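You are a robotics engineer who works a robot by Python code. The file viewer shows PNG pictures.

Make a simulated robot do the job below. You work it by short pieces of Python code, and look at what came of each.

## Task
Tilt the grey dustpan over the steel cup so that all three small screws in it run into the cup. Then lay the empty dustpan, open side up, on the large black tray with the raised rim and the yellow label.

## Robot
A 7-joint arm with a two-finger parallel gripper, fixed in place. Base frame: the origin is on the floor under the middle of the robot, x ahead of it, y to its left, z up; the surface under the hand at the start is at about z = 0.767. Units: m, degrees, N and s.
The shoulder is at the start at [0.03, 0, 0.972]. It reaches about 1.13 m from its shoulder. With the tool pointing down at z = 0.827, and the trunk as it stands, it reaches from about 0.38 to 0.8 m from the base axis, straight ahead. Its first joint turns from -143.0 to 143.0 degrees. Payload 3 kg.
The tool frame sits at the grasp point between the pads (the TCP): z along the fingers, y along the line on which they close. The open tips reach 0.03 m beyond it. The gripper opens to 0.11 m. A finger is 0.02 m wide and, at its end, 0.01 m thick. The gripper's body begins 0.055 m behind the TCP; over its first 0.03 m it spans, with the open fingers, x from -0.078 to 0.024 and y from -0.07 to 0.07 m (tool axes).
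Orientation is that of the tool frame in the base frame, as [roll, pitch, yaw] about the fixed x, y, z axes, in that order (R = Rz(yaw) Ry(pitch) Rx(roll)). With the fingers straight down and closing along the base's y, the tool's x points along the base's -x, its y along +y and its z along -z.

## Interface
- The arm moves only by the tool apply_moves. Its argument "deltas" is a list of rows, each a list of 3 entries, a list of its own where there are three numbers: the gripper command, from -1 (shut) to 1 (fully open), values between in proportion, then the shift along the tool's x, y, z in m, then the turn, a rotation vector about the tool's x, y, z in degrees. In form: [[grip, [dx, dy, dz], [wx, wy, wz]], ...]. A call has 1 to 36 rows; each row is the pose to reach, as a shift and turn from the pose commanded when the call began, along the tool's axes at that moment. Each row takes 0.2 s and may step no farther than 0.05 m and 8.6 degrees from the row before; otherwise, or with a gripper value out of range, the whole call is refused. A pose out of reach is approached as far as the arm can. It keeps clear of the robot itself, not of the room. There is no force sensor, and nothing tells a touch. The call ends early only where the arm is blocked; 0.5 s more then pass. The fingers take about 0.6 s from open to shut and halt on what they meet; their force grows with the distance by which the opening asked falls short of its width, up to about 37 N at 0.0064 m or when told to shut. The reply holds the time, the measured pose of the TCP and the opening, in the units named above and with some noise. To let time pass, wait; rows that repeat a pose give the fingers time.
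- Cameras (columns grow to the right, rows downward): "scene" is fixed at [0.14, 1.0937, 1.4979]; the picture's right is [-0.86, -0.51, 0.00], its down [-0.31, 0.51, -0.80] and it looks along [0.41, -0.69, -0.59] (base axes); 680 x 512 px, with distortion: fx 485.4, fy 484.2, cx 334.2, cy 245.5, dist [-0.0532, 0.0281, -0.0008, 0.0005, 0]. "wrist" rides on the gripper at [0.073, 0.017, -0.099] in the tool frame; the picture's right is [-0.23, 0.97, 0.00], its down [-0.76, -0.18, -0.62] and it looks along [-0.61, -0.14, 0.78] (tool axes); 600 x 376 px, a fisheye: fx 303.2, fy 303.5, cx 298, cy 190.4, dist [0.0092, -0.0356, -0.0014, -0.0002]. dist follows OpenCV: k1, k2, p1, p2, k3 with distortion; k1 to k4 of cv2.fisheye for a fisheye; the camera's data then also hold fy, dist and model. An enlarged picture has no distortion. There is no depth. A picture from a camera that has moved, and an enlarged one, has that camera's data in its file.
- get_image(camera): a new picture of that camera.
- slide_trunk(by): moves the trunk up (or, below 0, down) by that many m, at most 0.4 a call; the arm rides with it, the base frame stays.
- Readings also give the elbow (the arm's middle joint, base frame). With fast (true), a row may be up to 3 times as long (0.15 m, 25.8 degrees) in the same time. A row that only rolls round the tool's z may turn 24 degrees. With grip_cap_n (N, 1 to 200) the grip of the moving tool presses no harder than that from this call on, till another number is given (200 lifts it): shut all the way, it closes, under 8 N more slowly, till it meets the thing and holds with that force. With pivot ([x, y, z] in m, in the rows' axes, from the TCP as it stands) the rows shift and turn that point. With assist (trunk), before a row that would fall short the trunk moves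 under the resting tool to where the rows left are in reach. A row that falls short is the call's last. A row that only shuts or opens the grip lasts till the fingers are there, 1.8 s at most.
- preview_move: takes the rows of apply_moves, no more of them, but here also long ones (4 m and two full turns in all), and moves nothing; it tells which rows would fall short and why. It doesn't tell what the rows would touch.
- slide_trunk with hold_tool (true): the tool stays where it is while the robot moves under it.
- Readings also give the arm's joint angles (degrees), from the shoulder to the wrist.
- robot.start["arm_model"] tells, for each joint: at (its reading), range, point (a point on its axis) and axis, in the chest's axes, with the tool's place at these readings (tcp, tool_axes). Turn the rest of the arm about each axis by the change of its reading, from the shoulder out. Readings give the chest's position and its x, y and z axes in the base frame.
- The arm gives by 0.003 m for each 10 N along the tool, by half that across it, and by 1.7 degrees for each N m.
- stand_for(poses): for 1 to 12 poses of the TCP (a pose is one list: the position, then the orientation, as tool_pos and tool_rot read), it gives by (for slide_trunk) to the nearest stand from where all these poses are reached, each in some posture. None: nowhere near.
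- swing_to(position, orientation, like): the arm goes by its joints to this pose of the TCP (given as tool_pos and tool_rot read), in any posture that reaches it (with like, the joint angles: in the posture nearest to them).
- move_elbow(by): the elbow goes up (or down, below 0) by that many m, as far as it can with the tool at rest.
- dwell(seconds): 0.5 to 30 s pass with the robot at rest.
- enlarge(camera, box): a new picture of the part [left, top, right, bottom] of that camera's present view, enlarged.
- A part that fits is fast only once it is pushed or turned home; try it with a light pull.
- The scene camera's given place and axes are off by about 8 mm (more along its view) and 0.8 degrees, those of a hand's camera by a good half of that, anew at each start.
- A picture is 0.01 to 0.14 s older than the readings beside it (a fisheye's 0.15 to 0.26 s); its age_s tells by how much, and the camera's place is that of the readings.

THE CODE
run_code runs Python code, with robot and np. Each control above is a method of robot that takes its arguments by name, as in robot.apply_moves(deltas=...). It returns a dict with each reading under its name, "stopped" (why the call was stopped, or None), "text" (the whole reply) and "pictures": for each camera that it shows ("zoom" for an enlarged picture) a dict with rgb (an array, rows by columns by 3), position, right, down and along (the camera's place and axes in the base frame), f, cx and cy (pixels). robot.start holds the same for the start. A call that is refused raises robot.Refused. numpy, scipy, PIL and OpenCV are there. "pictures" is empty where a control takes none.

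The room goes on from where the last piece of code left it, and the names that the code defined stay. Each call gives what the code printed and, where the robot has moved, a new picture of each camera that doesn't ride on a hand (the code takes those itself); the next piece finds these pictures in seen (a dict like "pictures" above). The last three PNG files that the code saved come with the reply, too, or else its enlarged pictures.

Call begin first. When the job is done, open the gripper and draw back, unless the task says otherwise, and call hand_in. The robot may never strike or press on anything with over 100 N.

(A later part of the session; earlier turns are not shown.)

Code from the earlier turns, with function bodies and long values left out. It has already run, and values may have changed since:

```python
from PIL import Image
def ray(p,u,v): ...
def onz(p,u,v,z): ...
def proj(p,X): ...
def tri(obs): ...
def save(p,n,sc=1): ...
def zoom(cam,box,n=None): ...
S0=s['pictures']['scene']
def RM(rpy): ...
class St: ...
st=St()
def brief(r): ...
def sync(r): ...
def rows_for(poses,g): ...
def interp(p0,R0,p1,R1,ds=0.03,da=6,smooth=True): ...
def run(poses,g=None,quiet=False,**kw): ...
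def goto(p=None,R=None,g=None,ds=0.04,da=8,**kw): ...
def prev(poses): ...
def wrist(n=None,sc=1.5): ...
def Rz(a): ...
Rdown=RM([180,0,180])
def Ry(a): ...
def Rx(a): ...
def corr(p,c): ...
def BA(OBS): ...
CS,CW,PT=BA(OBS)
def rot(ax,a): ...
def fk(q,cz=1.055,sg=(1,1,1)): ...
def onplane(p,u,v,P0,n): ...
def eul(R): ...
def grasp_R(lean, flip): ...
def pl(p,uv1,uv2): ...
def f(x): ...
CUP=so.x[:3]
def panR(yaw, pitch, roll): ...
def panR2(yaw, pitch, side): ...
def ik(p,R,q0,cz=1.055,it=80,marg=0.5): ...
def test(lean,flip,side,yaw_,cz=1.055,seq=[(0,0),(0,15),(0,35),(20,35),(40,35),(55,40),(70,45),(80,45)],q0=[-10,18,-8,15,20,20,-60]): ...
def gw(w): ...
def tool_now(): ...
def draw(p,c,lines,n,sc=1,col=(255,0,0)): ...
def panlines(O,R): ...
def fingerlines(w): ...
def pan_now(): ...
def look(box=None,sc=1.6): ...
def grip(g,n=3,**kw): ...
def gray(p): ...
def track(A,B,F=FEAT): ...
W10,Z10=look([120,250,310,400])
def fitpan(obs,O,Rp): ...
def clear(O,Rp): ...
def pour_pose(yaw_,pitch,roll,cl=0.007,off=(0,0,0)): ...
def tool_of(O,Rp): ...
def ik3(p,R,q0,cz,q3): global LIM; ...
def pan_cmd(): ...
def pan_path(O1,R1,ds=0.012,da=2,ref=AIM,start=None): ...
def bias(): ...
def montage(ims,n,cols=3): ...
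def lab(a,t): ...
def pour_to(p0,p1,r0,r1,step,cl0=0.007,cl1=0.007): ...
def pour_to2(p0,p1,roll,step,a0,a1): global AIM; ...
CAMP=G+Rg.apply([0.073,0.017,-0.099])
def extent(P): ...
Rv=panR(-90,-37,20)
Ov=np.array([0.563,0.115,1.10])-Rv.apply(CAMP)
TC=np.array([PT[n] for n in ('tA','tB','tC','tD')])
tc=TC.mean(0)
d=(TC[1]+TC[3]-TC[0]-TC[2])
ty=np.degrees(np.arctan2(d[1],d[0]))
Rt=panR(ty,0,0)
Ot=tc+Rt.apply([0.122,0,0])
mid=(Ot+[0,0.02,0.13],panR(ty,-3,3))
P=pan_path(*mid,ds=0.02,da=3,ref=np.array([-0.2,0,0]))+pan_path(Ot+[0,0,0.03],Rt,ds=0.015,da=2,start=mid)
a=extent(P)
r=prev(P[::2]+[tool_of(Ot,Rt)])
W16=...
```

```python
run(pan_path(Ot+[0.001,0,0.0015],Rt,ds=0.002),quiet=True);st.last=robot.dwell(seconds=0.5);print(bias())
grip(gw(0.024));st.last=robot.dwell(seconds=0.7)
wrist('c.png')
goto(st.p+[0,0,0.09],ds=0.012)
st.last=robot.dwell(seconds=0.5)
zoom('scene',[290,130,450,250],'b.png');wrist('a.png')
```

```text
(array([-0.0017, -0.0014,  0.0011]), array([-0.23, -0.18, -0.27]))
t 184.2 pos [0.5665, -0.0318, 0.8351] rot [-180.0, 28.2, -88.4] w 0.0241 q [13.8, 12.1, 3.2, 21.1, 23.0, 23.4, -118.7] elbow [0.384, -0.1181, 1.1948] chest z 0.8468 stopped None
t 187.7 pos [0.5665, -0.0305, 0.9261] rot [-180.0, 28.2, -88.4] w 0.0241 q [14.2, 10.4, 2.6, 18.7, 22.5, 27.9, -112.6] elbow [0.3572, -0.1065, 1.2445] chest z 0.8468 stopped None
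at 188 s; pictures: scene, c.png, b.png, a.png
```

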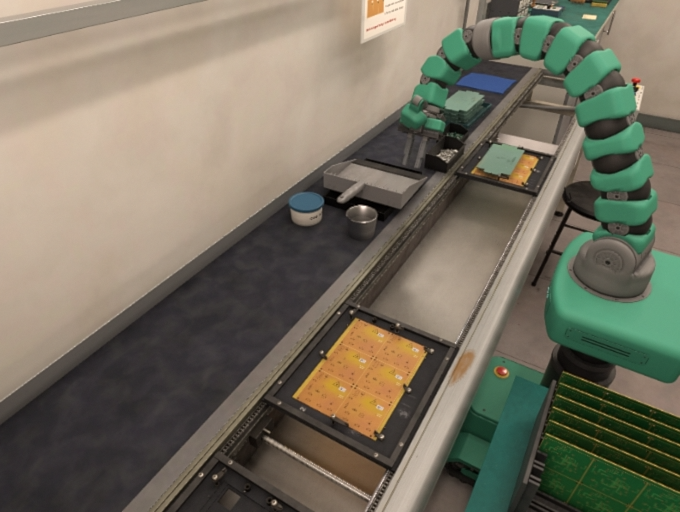

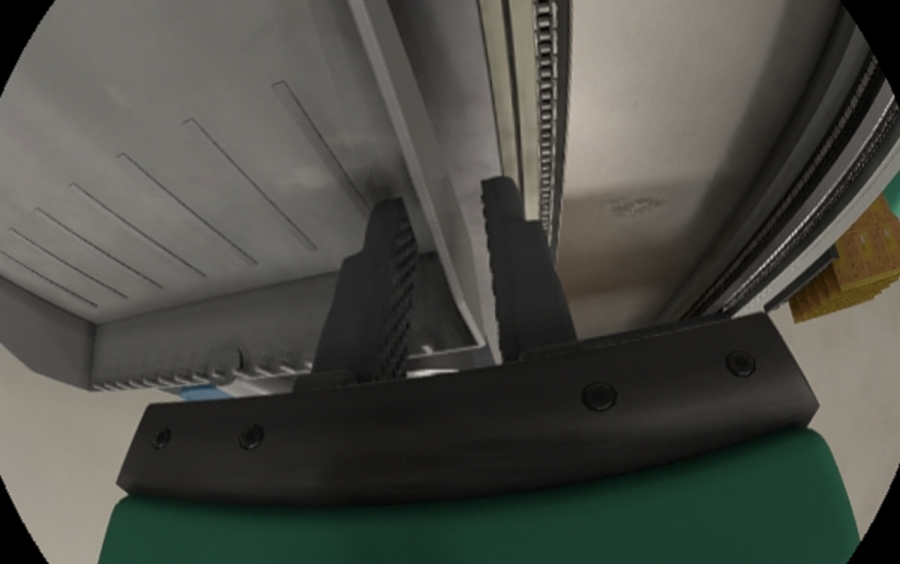

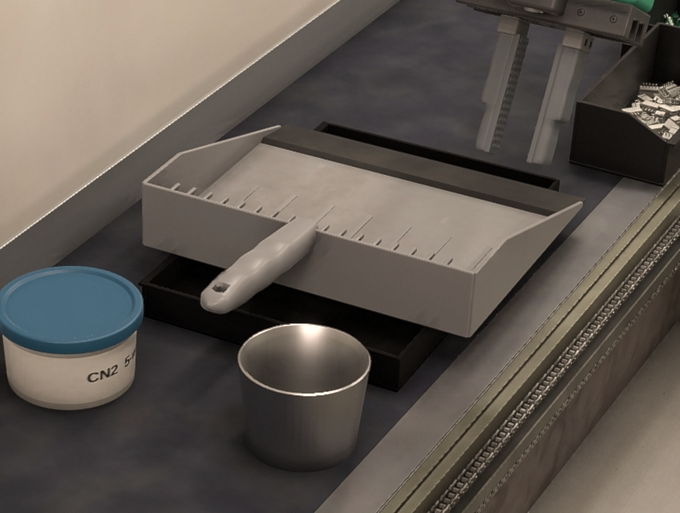

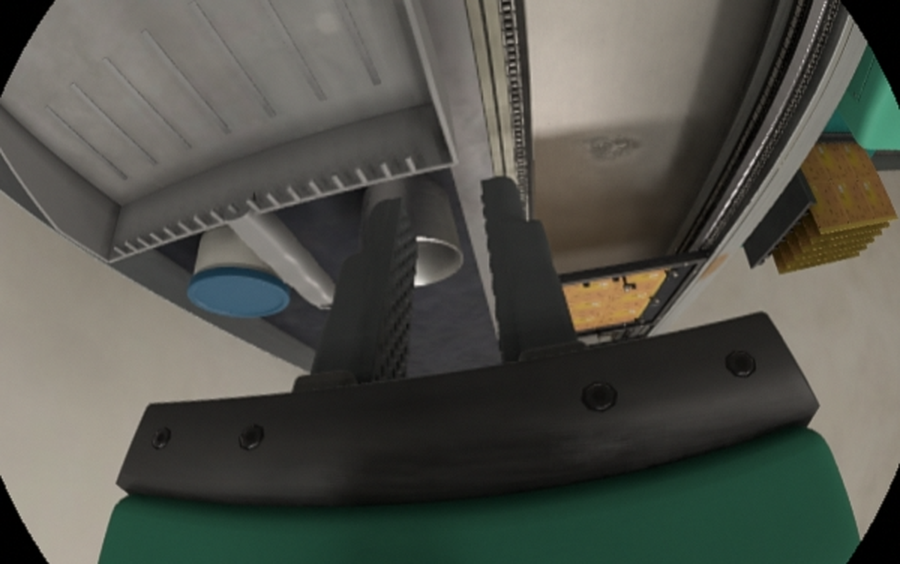

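```python
goto(st.p+[0,0,0.06],g=1.0,ds=0.02)
tp=([0.60,0.10,1.06],Ry(-5)*Rdown)
r=prev([tp])
if 'every row is in reach' in r['text']: goto(*tp)
A=zoom('scene',[290,130,450,250])
st.last=robot.dwell(seconds=5);brief(st.last)
B=zoom('scene',[290,130,450,250],'b.png');Wf=wrist('a.png')
print('pan drift px',track(A,B,np.array([[143,184],[473,275],[582,203],[218,290]],np.float32)))
Sf=robot.get_image(camera='scene')['pictures']['scene']
print('cup,tub,bin,pallet vs start',track(S0,Sf,np.array([[362,222],[306,208],[445,158],[365,375],[500,162]],np.float32)))
u,v=proj(corr(Wf,CW),CUP-[0,0,0.03])[0];v=max(v,45);z=zoom('wrist',[int(u-45),int(v-45),int(u+45),int(v+45)]);Image.fromarray((255*(z['rgb']/255.)**0.65).astype(np.uint8)).save('c.png')
```

```text
t 189.6 pos [0.5683, -0.0318, 0.9848] rot [-179.9, 28.1, -88.5] w 0.1094 q [14.2, 10.0, 2.5, 16.3, 22.5, 31.2, -108.2] elbow [0.3459, -0.1039, 1.2688] chest z 0.8468 stopped None
every row is in reach
t 193.7 pos [0.5993, 0.0991, 1.059] rot [180.0, 4.8, 179.7] w 0.1094 q [21.3, 9.4, -17.0, 8.6, 30.8, 34.9, 8.1] elbow [0.3421, 0.0677, 1.2858] chest z 0.8485 stopped None
t 198.7 pos [0.5996, 0.0991, 1.059] rot [180.0, 4.8, 179.7] w 0.1094 q [21.3, 9.4, -17.0, 8.6, 30.8, 34.9, 8.0] elbow [0.3421, 0.0677, 1.2858] chest z 0.8485 stopped None
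pan drift px [(0, 0, 1.0), (0, 0, 1.0), (0, 0, 1.0), (0, 0, 1.0)]
cup,tub,bin,pallet vs start [(0, 0, 1.0), (0, 0, 1.0), (0, 0, 1.0), (0, 0, 1.0), (0, 0, 1.0)]
at 199 s; pictures: scene, b.png, a.png, c.png
```

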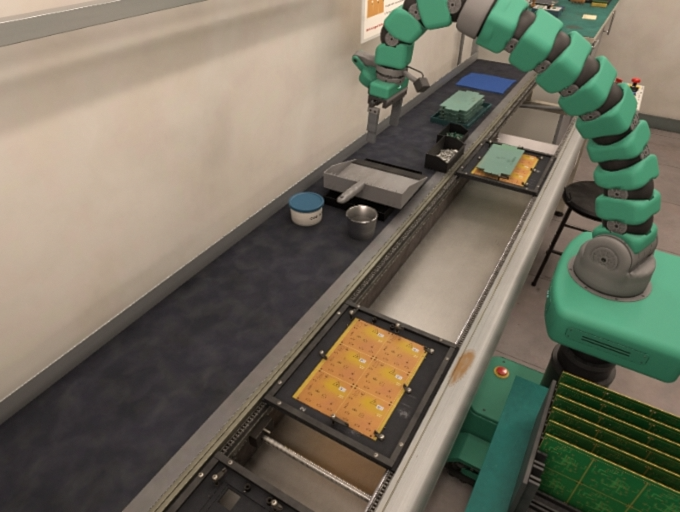

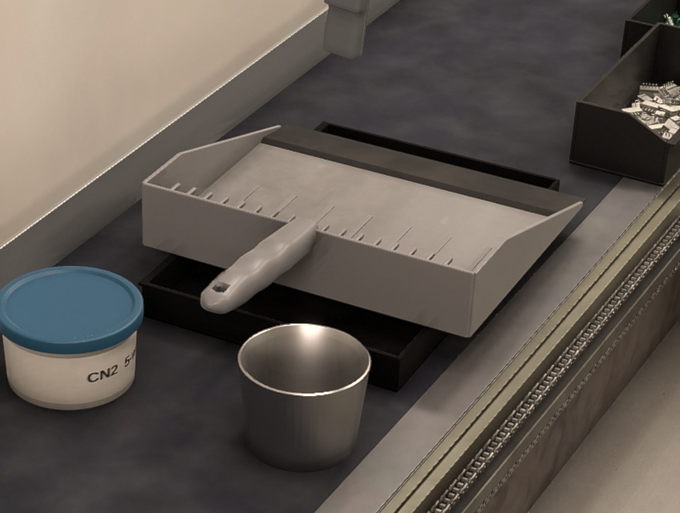

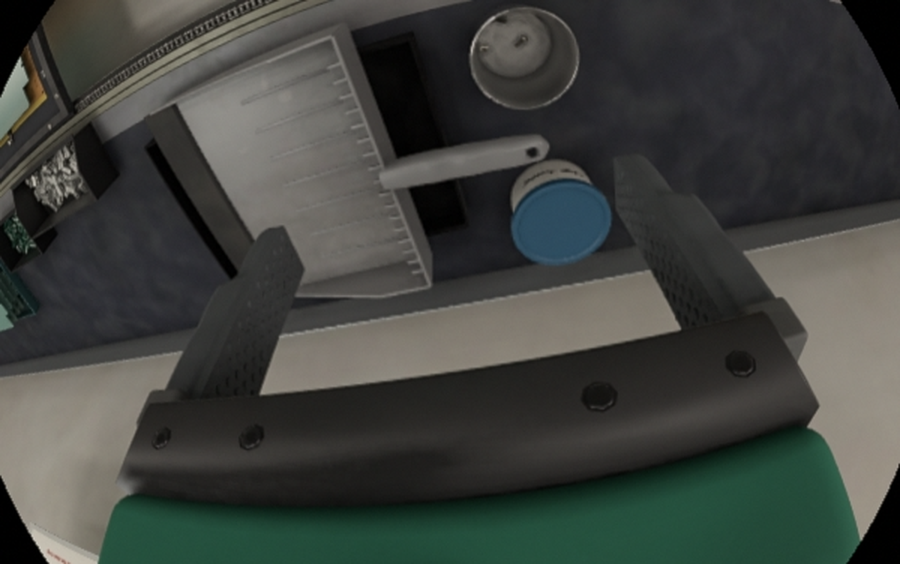

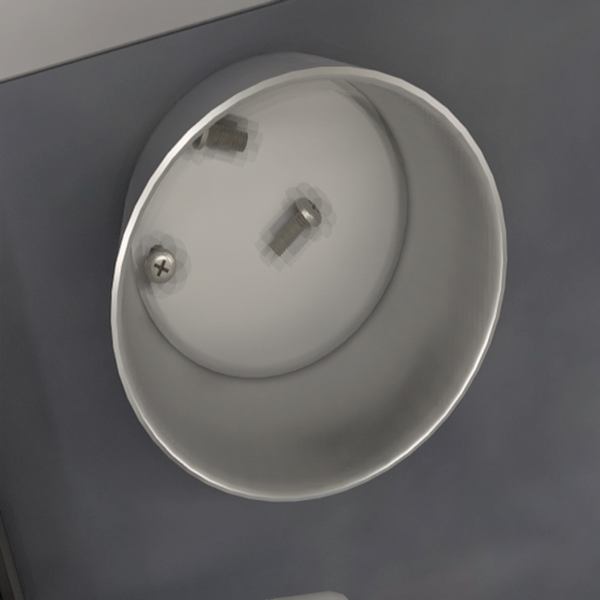

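Request:
hand_in()

```text
Handed in.
```

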